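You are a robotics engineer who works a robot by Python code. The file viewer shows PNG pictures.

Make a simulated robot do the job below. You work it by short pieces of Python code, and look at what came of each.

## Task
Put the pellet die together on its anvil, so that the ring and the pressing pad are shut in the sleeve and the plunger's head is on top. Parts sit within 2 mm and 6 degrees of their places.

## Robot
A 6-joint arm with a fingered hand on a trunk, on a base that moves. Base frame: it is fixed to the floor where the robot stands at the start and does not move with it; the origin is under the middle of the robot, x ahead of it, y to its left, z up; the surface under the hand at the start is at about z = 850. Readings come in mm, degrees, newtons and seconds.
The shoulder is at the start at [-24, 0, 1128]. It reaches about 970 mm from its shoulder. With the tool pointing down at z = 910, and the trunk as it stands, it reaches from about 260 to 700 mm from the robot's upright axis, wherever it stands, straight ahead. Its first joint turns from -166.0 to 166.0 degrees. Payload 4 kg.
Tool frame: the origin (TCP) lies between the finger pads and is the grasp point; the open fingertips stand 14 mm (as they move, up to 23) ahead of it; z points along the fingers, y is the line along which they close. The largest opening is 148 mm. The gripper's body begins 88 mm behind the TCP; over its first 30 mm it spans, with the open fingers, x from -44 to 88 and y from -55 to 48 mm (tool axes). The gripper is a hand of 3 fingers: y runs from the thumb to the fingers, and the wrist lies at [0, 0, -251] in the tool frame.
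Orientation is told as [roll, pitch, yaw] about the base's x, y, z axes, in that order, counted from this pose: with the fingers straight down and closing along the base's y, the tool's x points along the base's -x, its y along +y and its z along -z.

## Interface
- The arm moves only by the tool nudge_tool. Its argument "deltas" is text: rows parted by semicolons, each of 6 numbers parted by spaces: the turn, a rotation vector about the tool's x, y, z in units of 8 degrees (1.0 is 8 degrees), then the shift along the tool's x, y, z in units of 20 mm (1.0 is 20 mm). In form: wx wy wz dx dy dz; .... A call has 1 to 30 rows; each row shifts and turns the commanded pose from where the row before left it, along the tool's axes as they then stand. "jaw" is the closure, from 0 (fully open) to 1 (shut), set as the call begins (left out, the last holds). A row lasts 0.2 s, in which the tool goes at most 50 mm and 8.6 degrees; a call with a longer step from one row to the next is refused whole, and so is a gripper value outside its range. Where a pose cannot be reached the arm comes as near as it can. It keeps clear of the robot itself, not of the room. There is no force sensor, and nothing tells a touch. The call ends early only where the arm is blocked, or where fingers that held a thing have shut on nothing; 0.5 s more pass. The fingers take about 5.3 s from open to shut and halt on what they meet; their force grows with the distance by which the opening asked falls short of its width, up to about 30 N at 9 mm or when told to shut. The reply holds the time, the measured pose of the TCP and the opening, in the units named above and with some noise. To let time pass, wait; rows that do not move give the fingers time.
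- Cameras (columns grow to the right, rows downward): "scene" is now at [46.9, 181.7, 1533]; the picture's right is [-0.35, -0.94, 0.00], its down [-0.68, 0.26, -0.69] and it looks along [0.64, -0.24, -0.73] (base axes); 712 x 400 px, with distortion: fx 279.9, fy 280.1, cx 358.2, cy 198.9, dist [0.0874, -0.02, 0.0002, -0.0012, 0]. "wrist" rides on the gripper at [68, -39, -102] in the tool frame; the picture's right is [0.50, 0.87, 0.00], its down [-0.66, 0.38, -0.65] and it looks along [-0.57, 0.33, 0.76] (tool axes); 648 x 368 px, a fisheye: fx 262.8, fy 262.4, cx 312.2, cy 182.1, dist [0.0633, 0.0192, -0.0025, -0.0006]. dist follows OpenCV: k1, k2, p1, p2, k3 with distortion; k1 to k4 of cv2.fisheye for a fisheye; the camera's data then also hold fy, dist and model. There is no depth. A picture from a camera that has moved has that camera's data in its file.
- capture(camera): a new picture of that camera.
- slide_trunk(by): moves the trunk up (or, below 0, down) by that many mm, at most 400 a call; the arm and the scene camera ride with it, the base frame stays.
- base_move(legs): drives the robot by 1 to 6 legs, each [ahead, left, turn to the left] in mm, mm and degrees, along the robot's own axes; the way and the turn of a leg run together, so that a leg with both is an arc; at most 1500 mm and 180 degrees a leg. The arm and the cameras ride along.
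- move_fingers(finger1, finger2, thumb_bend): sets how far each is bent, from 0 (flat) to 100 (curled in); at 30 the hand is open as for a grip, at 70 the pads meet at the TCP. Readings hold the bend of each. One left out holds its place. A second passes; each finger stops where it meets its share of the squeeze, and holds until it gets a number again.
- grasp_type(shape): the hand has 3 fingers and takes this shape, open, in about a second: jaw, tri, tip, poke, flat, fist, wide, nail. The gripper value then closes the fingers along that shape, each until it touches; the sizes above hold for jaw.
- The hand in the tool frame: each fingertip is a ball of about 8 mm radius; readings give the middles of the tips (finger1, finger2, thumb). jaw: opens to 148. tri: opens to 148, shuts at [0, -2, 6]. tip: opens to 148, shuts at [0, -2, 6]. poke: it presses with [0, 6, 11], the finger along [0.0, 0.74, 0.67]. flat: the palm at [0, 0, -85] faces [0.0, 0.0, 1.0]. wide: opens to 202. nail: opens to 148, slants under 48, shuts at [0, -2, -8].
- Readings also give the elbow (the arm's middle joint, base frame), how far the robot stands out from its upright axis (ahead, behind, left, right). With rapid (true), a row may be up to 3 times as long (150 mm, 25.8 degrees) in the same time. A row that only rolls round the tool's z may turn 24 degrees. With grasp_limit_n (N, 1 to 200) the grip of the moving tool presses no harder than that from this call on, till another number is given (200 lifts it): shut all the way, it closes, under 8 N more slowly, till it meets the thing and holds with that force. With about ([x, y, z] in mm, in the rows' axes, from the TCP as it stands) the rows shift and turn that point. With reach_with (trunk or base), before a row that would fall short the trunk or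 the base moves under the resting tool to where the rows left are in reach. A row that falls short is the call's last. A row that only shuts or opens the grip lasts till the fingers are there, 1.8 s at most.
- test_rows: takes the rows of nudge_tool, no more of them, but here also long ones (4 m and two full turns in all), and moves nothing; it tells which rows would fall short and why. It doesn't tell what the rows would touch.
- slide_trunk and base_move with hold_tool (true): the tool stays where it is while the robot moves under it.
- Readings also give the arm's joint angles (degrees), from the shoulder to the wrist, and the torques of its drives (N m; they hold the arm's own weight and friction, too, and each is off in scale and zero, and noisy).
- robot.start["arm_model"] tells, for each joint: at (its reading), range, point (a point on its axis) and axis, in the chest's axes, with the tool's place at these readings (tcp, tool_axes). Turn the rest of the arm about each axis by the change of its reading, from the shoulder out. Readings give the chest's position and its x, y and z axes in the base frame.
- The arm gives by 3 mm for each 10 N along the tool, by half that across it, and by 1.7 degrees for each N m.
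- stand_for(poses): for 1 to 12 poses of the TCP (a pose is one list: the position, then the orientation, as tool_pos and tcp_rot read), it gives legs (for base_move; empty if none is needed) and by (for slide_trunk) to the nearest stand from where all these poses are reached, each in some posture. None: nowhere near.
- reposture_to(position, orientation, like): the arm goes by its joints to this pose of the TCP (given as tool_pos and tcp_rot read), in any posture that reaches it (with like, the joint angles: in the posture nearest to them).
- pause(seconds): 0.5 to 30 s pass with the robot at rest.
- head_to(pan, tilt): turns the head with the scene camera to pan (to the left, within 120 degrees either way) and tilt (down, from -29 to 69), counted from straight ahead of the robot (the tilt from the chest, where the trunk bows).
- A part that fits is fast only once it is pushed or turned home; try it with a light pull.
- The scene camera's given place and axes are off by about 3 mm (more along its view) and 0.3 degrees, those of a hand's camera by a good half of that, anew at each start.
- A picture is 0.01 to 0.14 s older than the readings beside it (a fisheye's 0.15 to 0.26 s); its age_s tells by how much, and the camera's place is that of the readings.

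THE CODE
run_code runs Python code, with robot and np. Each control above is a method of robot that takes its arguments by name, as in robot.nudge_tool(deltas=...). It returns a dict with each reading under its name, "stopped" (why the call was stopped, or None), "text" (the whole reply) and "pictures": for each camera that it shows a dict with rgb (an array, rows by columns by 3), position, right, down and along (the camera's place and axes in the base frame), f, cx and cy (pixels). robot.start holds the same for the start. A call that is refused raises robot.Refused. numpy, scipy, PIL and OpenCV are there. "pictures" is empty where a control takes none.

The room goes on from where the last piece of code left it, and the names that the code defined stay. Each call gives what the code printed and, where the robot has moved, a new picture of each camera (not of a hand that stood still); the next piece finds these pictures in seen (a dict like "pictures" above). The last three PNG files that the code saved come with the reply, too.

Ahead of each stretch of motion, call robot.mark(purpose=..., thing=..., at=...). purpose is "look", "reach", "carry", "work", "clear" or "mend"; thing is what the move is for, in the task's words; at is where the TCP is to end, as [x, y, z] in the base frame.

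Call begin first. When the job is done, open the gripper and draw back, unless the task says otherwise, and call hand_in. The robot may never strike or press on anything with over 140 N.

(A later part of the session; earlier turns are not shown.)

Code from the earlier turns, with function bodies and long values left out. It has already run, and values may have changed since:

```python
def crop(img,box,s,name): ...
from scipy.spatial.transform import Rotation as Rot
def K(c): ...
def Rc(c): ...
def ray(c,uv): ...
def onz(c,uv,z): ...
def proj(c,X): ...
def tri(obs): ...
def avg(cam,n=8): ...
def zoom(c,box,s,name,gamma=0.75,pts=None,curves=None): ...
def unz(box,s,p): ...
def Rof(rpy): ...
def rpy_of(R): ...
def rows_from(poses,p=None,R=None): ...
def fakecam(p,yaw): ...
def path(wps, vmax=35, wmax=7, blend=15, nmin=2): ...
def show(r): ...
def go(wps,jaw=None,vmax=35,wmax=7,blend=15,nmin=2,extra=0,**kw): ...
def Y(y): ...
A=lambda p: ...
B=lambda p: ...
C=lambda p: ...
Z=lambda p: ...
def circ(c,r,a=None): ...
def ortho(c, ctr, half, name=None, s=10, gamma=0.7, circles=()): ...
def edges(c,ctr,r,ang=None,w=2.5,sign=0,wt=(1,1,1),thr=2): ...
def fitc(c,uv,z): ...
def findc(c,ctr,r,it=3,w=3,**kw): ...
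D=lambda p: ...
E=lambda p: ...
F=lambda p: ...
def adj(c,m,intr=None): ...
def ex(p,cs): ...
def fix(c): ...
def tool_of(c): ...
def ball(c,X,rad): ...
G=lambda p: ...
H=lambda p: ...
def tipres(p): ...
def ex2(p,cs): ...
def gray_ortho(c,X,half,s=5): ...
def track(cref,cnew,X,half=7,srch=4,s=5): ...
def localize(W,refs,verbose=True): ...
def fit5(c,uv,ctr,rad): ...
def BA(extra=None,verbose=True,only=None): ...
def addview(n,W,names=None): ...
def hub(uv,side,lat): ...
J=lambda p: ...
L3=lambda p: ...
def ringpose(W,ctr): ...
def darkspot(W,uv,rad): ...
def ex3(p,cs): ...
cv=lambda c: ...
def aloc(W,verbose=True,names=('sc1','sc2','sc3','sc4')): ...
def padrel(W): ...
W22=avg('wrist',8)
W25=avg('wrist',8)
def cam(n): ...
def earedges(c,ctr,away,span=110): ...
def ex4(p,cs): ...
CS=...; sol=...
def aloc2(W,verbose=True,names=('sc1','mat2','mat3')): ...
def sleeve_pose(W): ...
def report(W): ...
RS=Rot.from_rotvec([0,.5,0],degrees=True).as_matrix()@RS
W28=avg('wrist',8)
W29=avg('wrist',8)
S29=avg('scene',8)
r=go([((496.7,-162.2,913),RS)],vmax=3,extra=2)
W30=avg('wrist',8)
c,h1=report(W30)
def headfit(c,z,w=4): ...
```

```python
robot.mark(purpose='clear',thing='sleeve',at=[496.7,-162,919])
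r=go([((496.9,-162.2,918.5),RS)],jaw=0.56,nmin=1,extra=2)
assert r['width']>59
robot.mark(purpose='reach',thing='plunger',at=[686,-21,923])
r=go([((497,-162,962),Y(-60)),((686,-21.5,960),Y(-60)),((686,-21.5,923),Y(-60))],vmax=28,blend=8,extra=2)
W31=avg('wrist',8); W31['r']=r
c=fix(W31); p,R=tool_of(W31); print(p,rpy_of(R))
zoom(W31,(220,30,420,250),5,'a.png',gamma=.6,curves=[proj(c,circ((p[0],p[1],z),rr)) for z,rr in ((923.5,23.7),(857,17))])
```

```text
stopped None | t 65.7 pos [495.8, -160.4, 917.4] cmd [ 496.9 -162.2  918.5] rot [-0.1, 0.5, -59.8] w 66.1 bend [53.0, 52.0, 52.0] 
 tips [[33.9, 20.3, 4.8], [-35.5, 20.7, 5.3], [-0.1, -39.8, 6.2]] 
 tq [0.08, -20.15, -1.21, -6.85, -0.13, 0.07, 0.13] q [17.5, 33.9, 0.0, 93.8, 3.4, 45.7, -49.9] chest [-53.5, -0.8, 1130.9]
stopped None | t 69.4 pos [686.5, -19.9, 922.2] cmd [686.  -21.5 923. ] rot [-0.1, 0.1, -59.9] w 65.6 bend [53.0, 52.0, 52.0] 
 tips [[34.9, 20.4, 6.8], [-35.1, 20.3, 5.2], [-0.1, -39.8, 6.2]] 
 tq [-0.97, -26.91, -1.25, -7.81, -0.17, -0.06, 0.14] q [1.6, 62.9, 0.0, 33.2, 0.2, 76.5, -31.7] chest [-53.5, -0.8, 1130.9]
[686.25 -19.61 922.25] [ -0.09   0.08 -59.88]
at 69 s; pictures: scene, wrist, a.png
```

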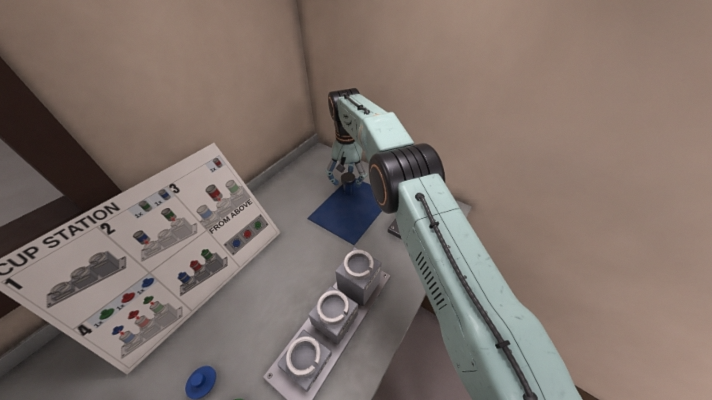

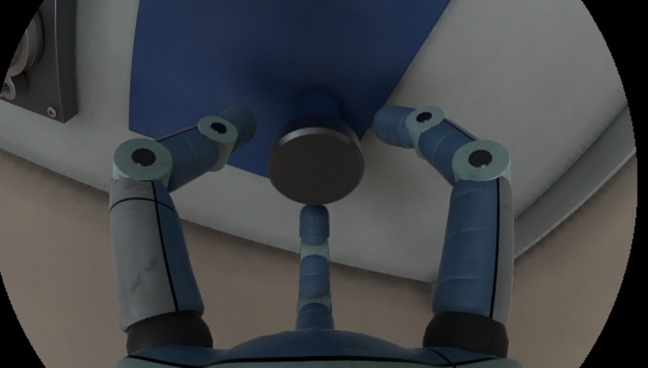

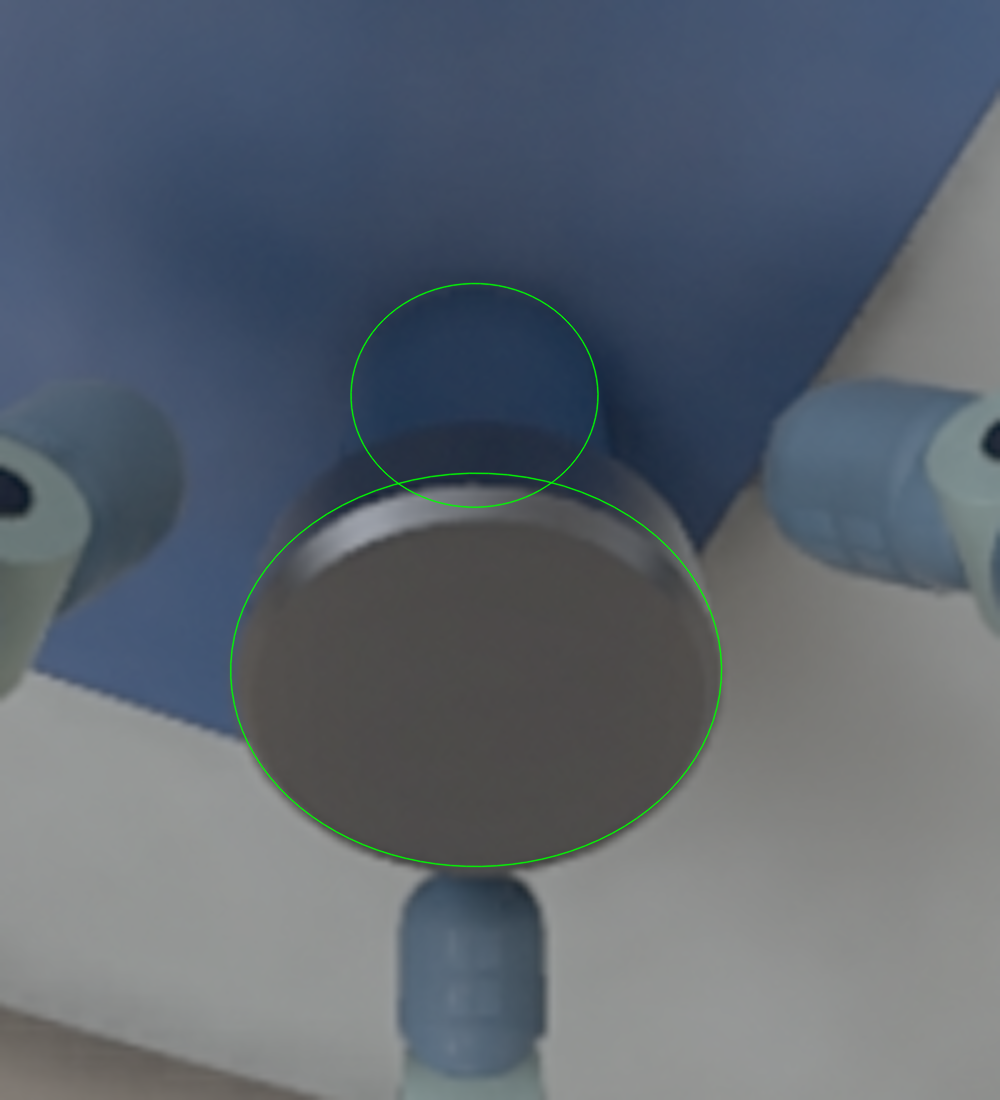

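```python
cv31=[proj(c,circ((p[0],p[1],z),rr)) for z,rr in ((923.5,23.7),(857,17))]
r=robot.nudge_tool(deltas='0 0 0 0 0 0; 0 0 0 0 0 0',jaw=1.0,grasp_limit_n=30); show(r)
W32=avg('wrist',8); W32['r']=r
zoom(W32,(220,30,420,250),5,'a.png',gamma=.6,curves=cv31)
if 39<r['width']<48:
    robot.mark(purpose='carry',thing='plunger',at=[686,-21,939])
    r=go([((686,-21.5,940),Y(-60))],vmax=8,extra=2)
    W33=avg('wrist',8); W33['r']=r
    zoom(W33,(220,30,420,250),5,'b.png',gamma=.6,curves=cv31)
```

```text
stopped None | t 71.6 pos [688.2, -19.2, 921.7] cmd [686.  -21.5 923. ] rot [-0.1, 0.1, -59.9] w 42.0 bend [60.0, 58.0, 59.0] 
 tips [[23.6, 14.0, 4.6], [-25.8, 14.5, 4.8], [0.4, -27.4, 5.1]] 
 tq [-0.36, -30.01, -1.24, -10.39, -0.12, -0.12, 0.08] q [1.6, 63.3, 0.0, 32.4, 0.2, 76.9, -31.8] chest [-53.3, 1.0, 1131.3]
stopped None | t 73.3 pos [687.6, -19.2, 939.1] cmd [686.  -21.5 940. ] rot [-0.1, 0.0, -59.9] w 42.0 bend [60.0, 58.0, 59.0] 
 tips [[23.6, 14.0, 4.6], [-25.8, 14.5, 4.8], [0.4, -27.4, 5.1]] 
 tq [-0.9, -31.1, -1.34, -10.15, -0.14, -0.03, 0.1] q [1.6, 62.7, 0.0, 30.9, 0.2, 79.0, -31.7] chest [-53.3, 1.0, 1131.3]
at 73 s; pictures: scene, wrist, a.png, b.png
```

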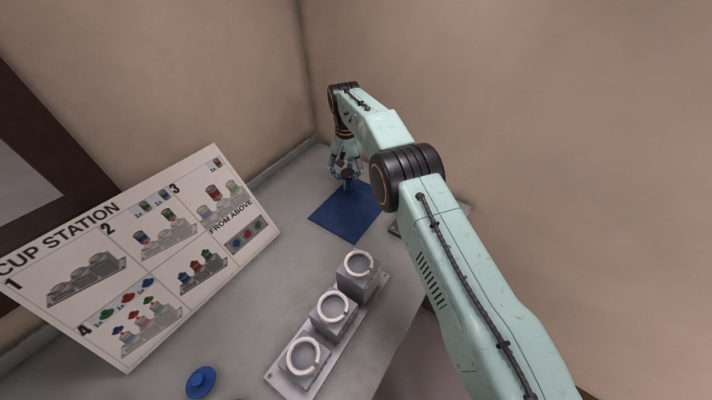

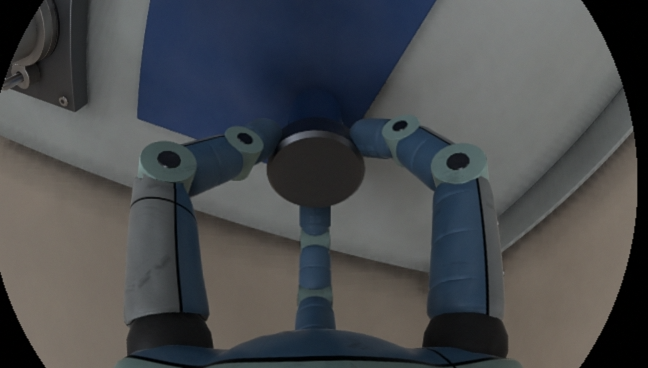

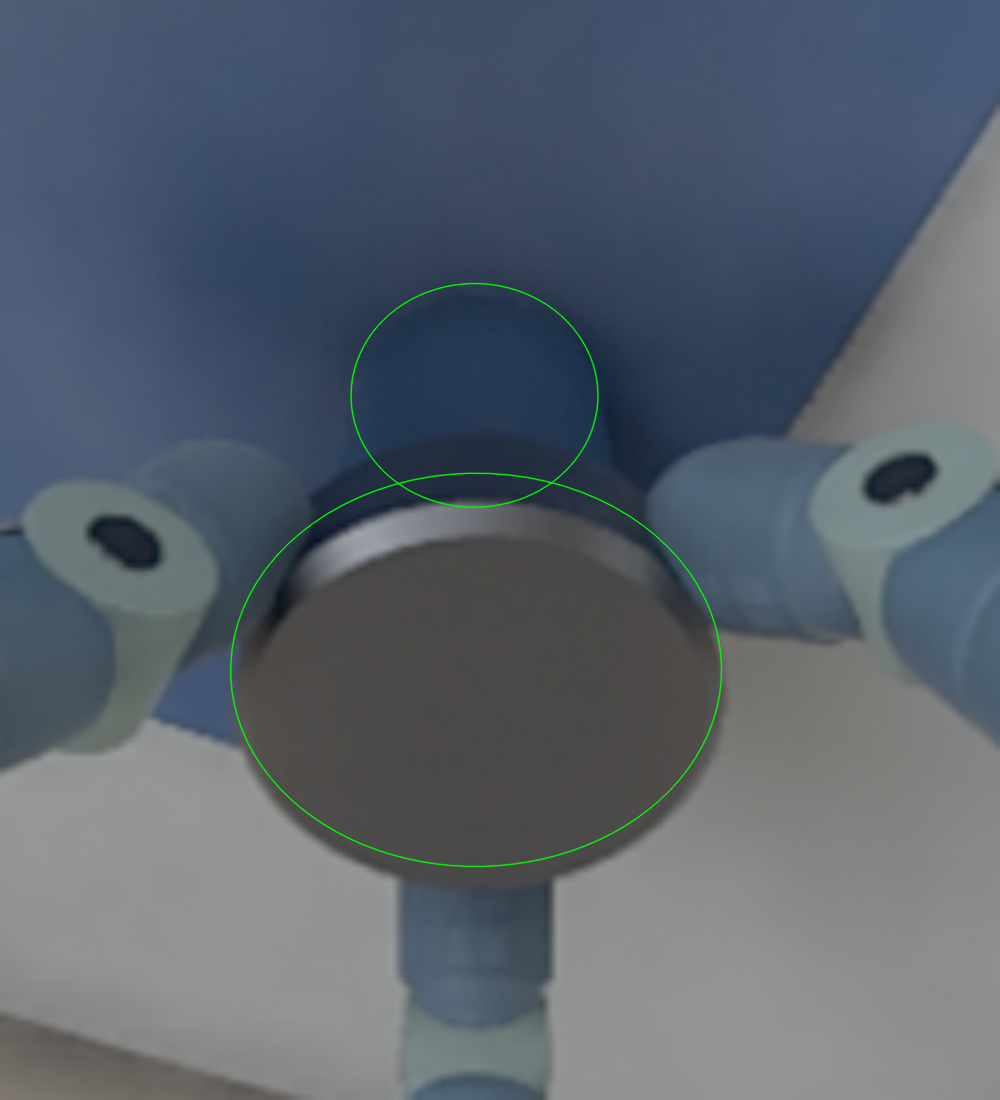

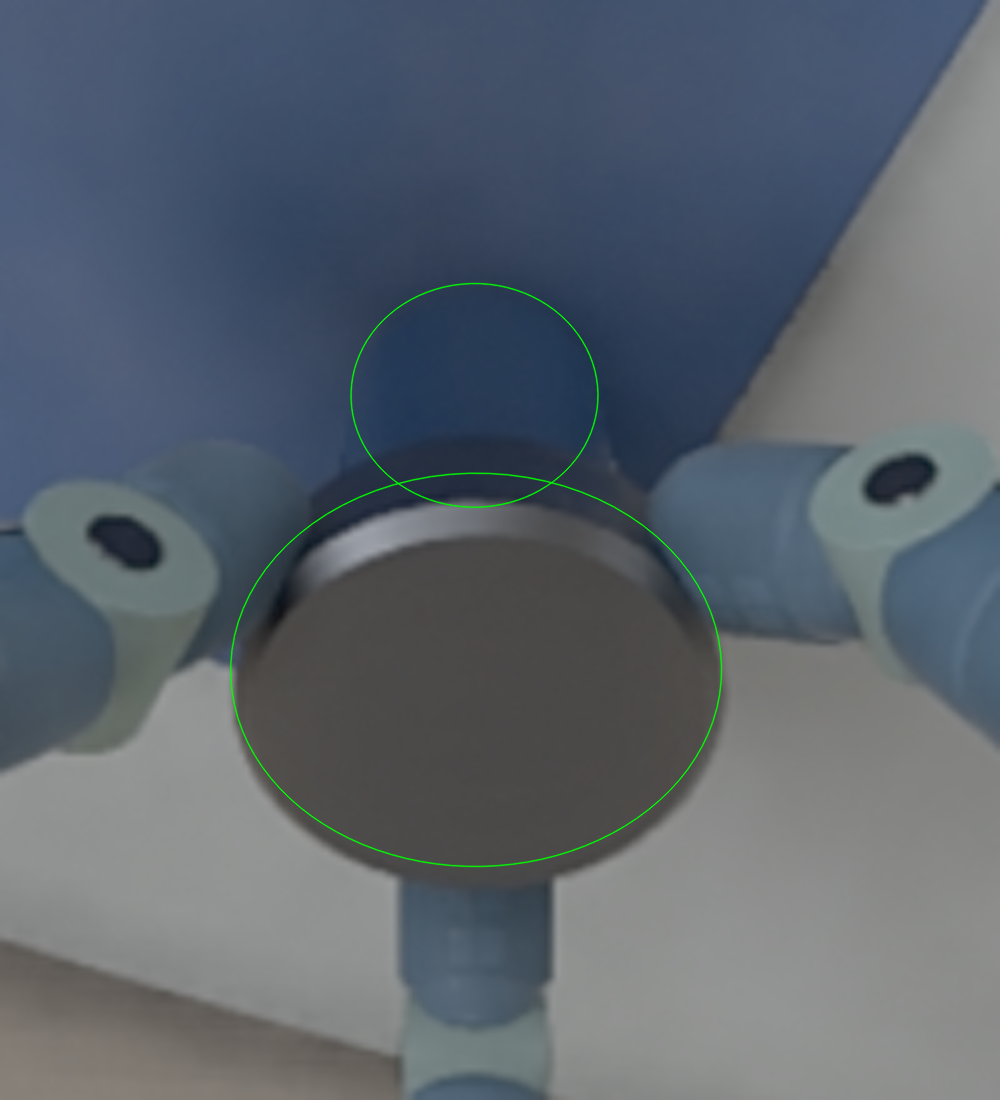

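```python
RP=Rof([0.1,0.35,-59.8])
robot.mark(purpose='carry',thing='plunger',at=[496,-162,1000])
r=go([((668,-35,985),Y(-60)),((570,-107,1020),RP),((496,-161.6,1020),RP),((496,-161.6,1001),RP)],vmax=22,blend=9,extra=3)
W34=avg('wrist',12); W34['r']=r
c,(p,R)=aloc2(W34); print(p,rpy_of(R))
zoom(W34,(250,20,390,220),6,'a.png',gamma=.6,curves=cv31+[proj(c,circ((496.6,-162.3,z),rr)) for z,rr in ((928,26.8),(928.7,19.7))])
zoom(W34,(250,20,390,220),6,'b.png',gamma=.6)
```

```text
stopped None | t 77.6 pos [496.1, -161.1, 1000.4] cmd [ 496.  -161.6 1001. ] rot [-0.1, 0.1, -59.9] w 42.0 bend [60.0, 58.0, 59.0] 
 tips [[23.6, 14.0, 4.6], [-26.1, 15.9, 5.3], [0.4, -27.4, 5.1]] 
 tq [0.04, -23.0, -1.3, -9.37, -0.13, 0.02, 0.12] q [17.9, 26.7, 0.0, 91.2, 2.8, 55.1, -49.4] chest [-53.4, 0.9, 1131.3]
['sc1', 'mat3'] v [-0.03  0.68  0.37 -0.02  0.01 -0.01] res [-0.04  0.3   0.14 -0.3 ]
[ 495.63 -161.43  999.95] [ -0.08   0.05 -60.04]
at 78 s; pictures: scene, wrist, a.png, b.png
```

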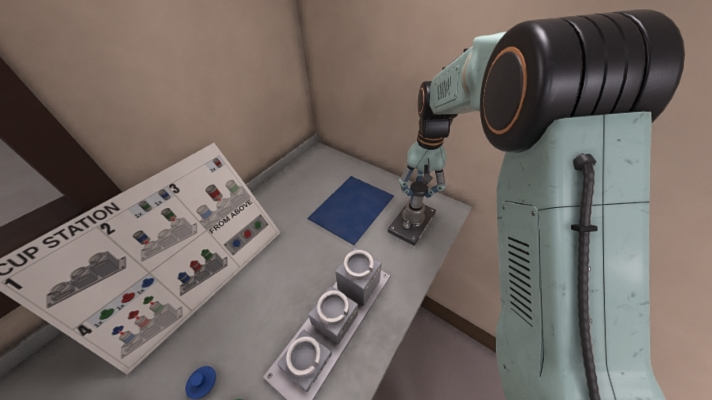

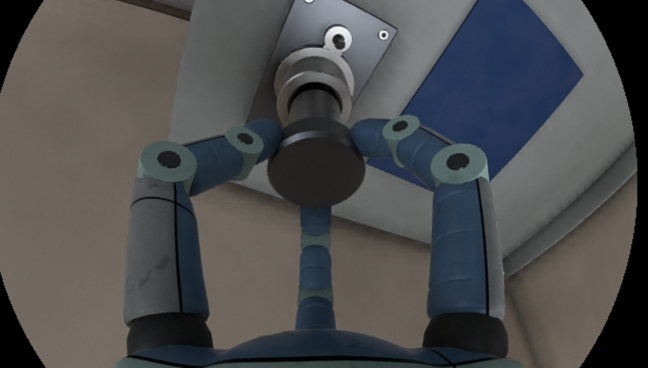

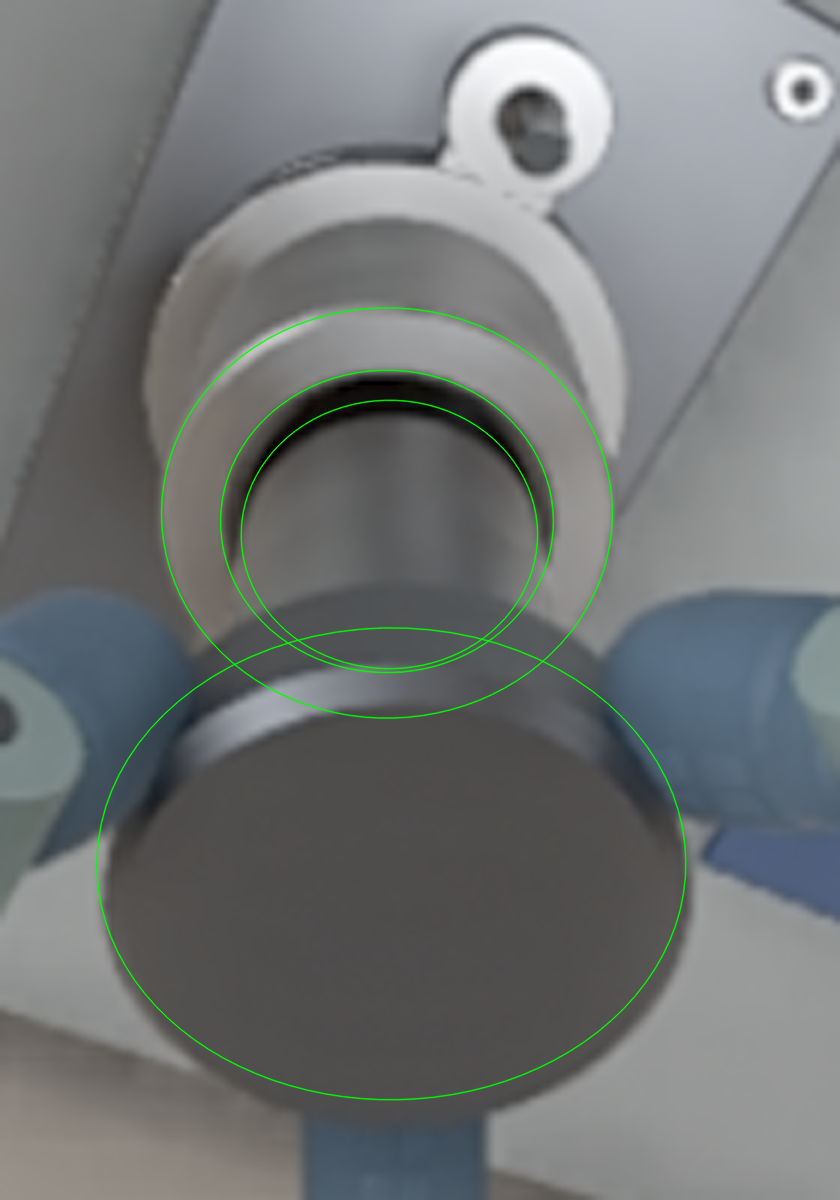

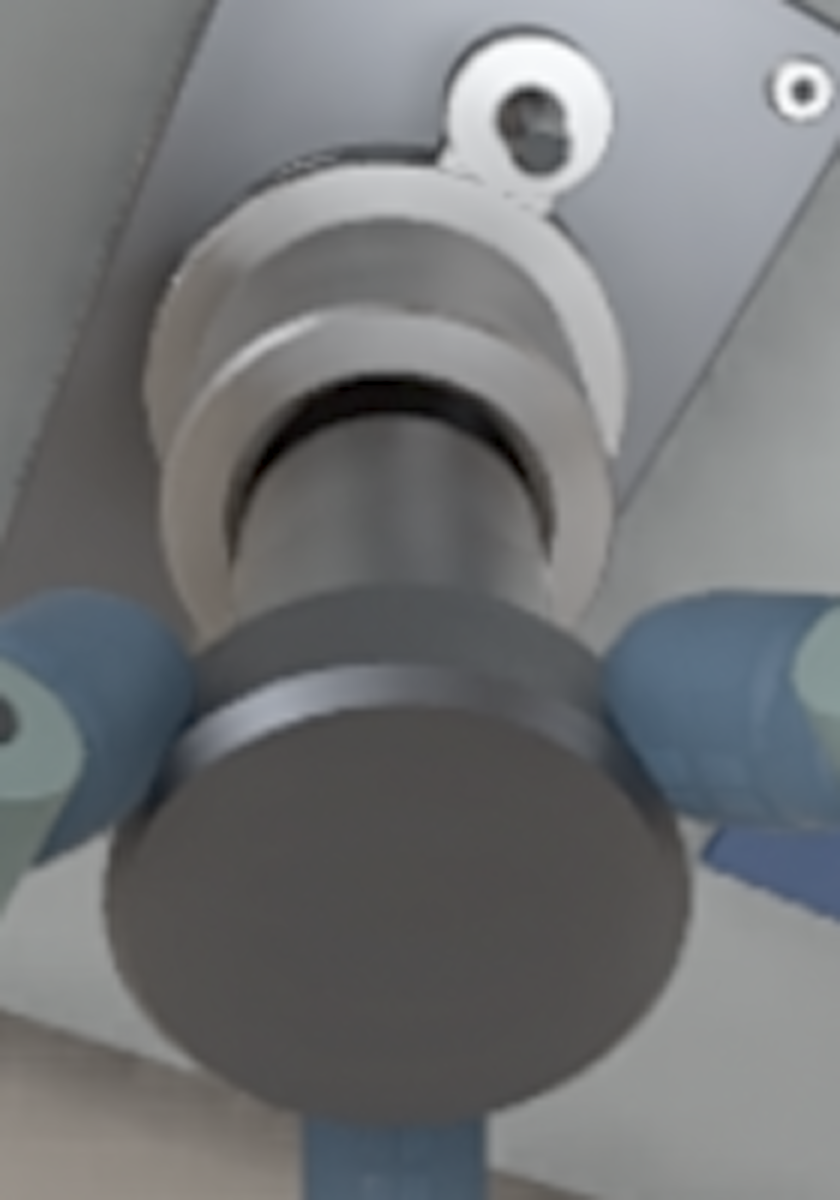

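```python
robot.mark(purpose='carry',thing='plunger',at=[496,-162,956])
r=go([((495.7,-162.0,985),RP)],vmax=5)
if r['joint torques'][1]<-20.5 and r['tool_pos'][2]<987:
    r=go([((495.7,-162.0,954),RP)],vmax=6,extra=2)
W35=avg('wrist',8); W35['r']=r
c,(p,R)=aloc2(W35); print(p,rpy_of(R))
zoom(W35,(230,20,420,230),5,'a.png',gamma=.6,curves=cv31[:1])
S35=avg('scene',8); zoom(S35,(380,170,445,250),12,'b.png',gamma=.7)
```

```text
stopped None | t 78.9 pos [496.6, -160.0, 984.6] cmd [ 495.7 -162.   985. ] rot [-0.1, 0.1, -59.9] w 42.0 bend [60.0, 58.0, 59.0] 
 tips [[23.6, 14.0, 4.6], [-26.1, 15.9, 5.3], [0.4, -27.4, 5.1]] 
 tq [-0.08, -22.33, -1.2, -9.74, -0.09, -0.2, 0.11] q [17.7, 27.8, 0.0, 92.0, 2.8, 53.3, -49.4] chest [-53.5, 0.9, 1131.3]
stopped None | t 80.7 pos [495.0, -160.3, 955.9] cmd [ 495.7 -162.   954. ] rot [0.0, 0.0, -59.9] w 42.2 bend [60.0, 58.0, 59.0] 
 tips [[22.5, 15.3, 5.1], [-26.1, 15.9, 5.3], [-0.2, -25.5, 6.0]] 
 tq [-0.18, -18.91, -1.26, -5.69, -0.04, 0.17, 0.13] q [17.6, 30.0, 0.0, 93.5, 2.9, 49.4, -49.6] chest [-53.8, 1.0, 1131.4]
['sc1', 'mat2', 'mat3'] v [ 0.85  0.57 -0.69 -0.04  0.02 -0.  ] res [ 0.09 -0.32  0.53  1.73 -0.36 -0.08]
[ 494.96 -161.12  957.07] [ -0.03  -0.   -59.96]
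at 81 s; pictures: scene, wrist, a.png, b.png
```

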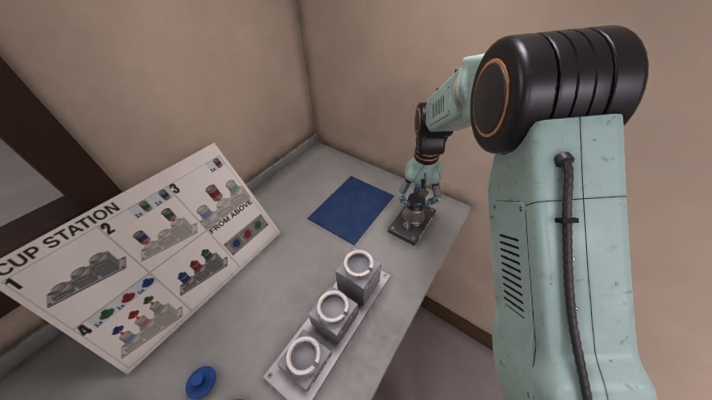

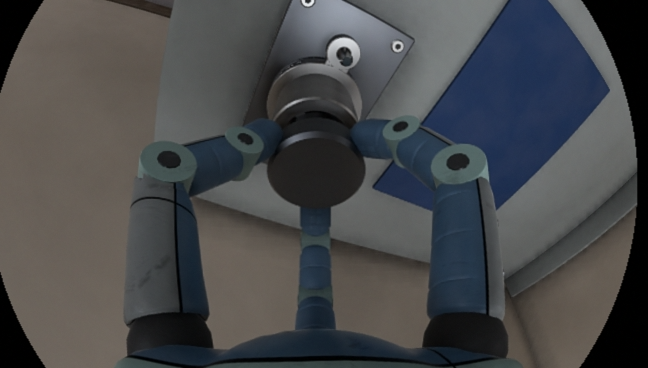

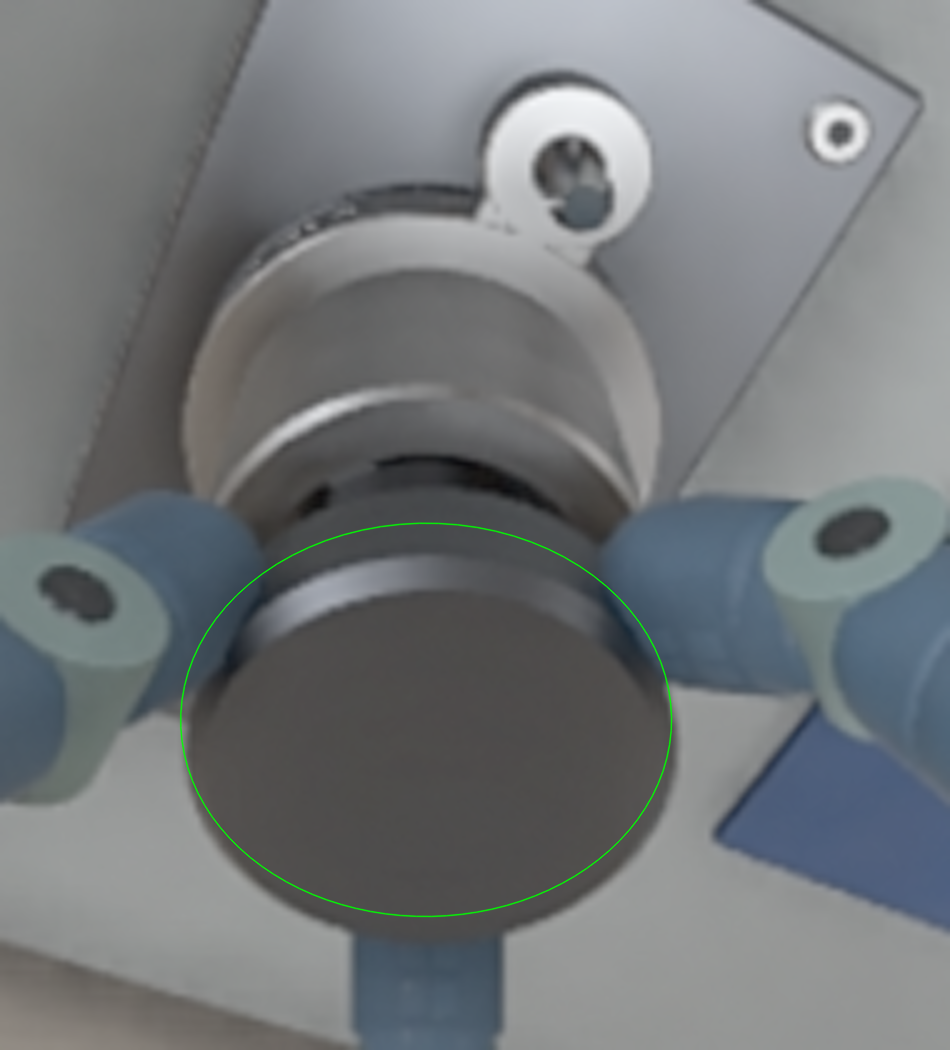

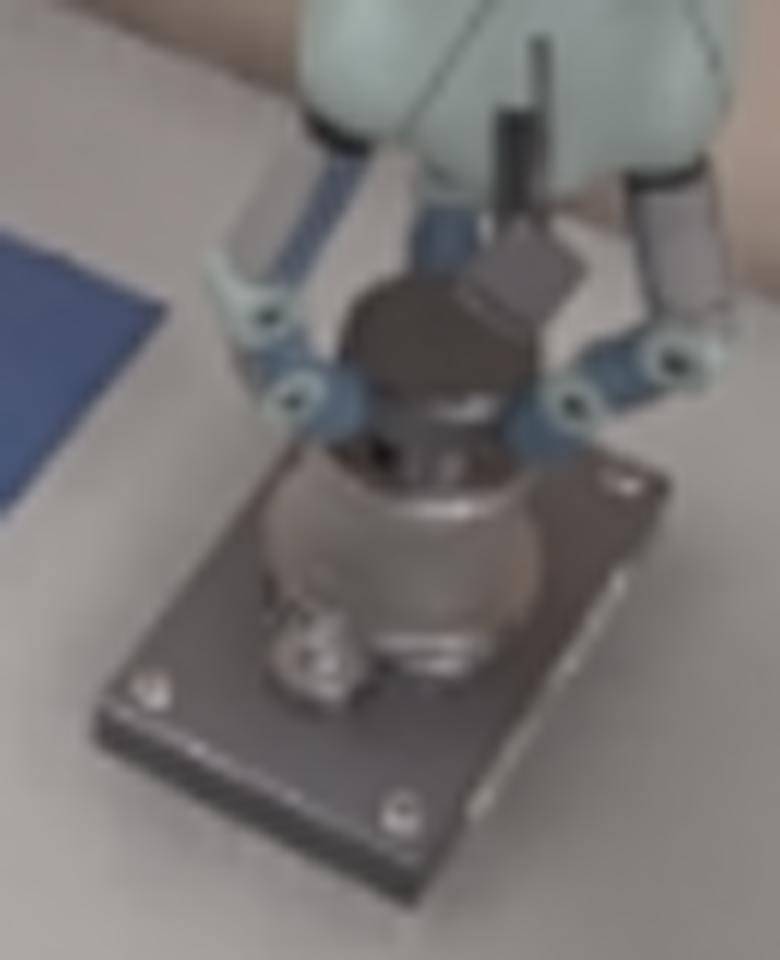

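```python
robot.mark(purpose='clear',thing='plunger',at=[480,-145,1060])
r=go([((495.7,-162.0,956),RP)],jaw=0.0,nmin=1,extra=2)
assert r['width']>53
r=go([((495.7,-162,1010),RP),((480,-145,1060),RP)],vmax=18,blend=10,extra=5)
W36=avg('wrist',4); W36=avg('wrist',10); W36['r']=r
c,(p,R)=aloc2(W36,names=('sc1','sc3','sc4','mat2','mat3')); print(p,rpy_of(R))
print('ear',findc(c,(471.2,-126.7,886.1),11,sign=-1,ang=np.arange(30,230,6))[:3])
cvs=[proj(c,circ((496.5,-162.3,z),rr)) for z,rr in ((928,26.8),(889.3+69.5,23.2))]
zoom(W36,(250,10,410,180),6,'a.png',gamma=.7,curves=cvs)
S36=avg('scene',10); zoom(S36,(300,160,450,255),8,'b.png',gamma=.7)
```

```text
stopped None | t 81.8 pos [495.1, -160.1, 956.3] cmd [ 495.7 -162.   956. ] rot [-0.1, 0.1, -59.9] w 118.6 bend [37.0, 36.0, 41.0] 
 tips [[57.9, 34.7, 7.5], [-62.1, 36.0, 7.0], [-0.7, -70.8, 5.7]] 
 tq [0.0, -19.67, -1.21, -7.27, -0.11, 0.06, 0.11] q [17.6, 30.1, 0.0, 93.5, 2.9, 49.4, -49.5] chest [-53.8, 1.0, 1131.3]
stopped None | t 84.9 pos [478.5, -144.2, 1060.2] cmd [ 480. -145. 1060.] rot [-0.1, 0.0, -59.9] w 147.7 bend [30.0, 30.0, 30.0] 
 tips [[70.8, 41.7, 6.4], [-71.1, 40.9, 5.8], [-0.4, -81.5, 6.0]] 
 tq [-0.09, -17.26, -1.33, -7.61, -0.15, 0.05, 0.1] q [16.9, 19.7, 0.0, 92.2, 2.5, 61.1, -48.1] chest [-53.8, 1.0, 1131.3]
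['sc1', 'sc3', 'mat2', 'mat3'] v [ 0.8   1.04 -0.36 -0.04  0.02  0.03] res [ 0.54 -0.21 -0.21  0.06 -0.14  1.23 -0.14  0.03]
[ 478.72 -145.05 1059.89] [  0.01   0.06 -59.98]
ear (array([ 471.  , -126.41,   10.52]), np.float64(0.1), 34)
at 85 s; pictures: scene, wrist, a.png, b.png
```

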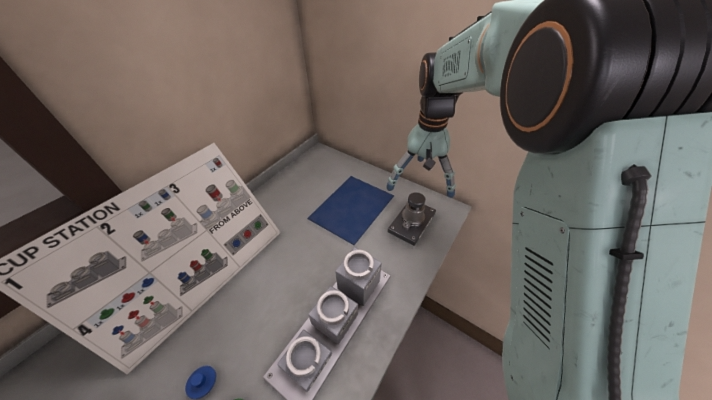

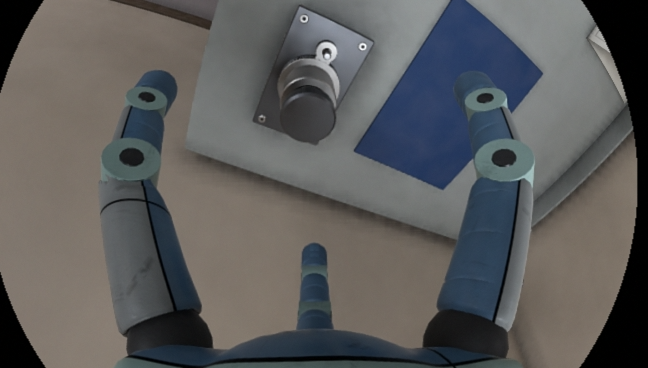

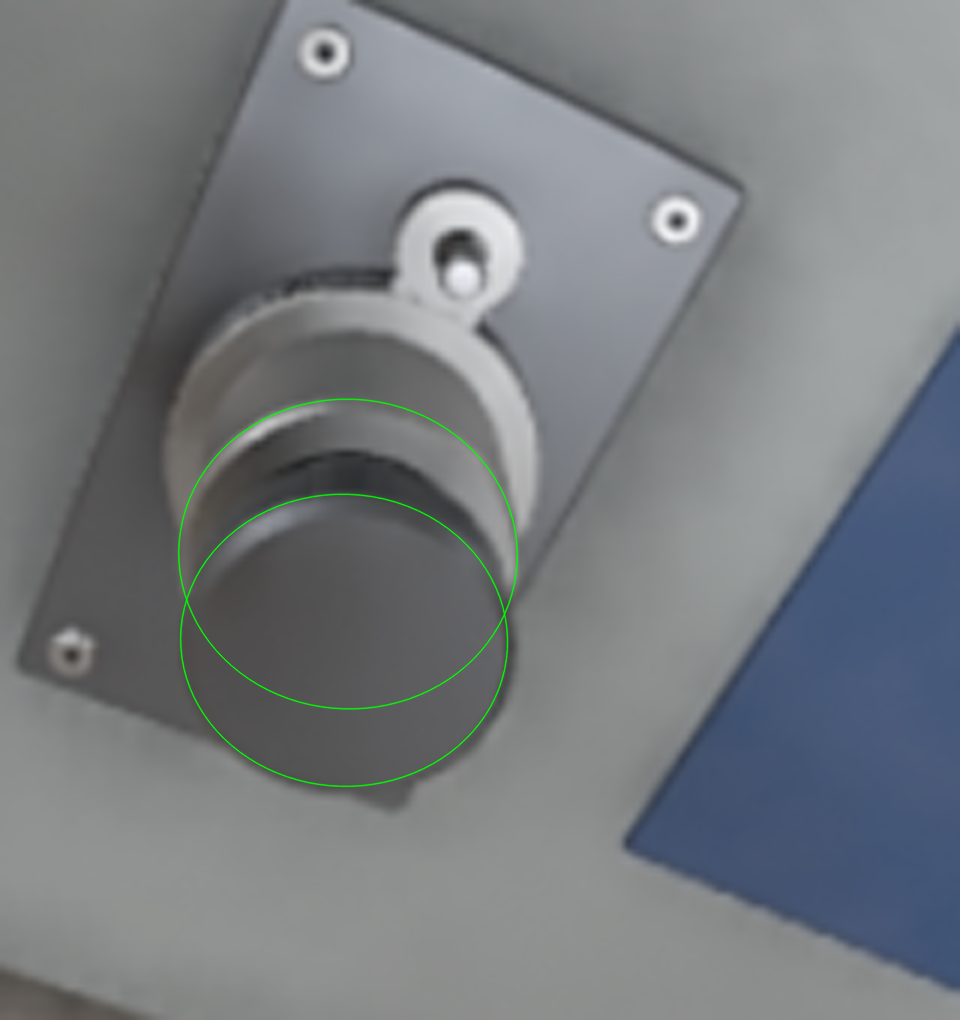

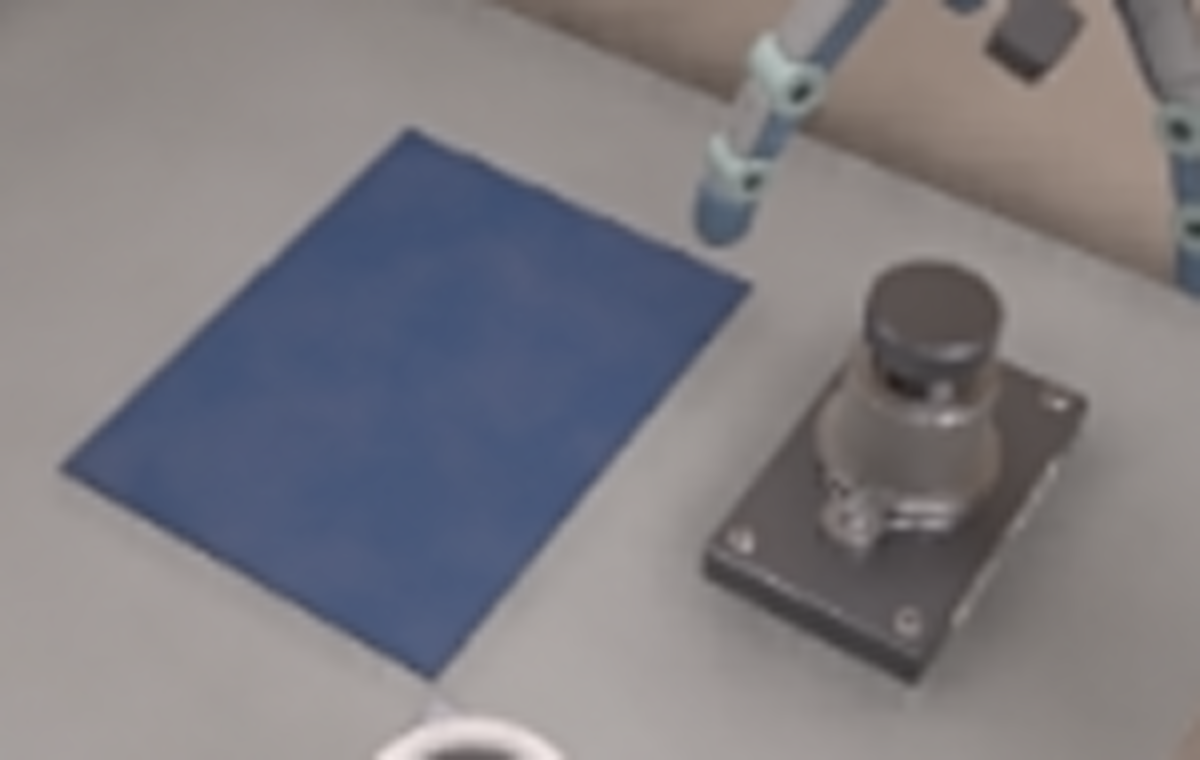

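Request:
hand_in()

```text
Handed in.
```

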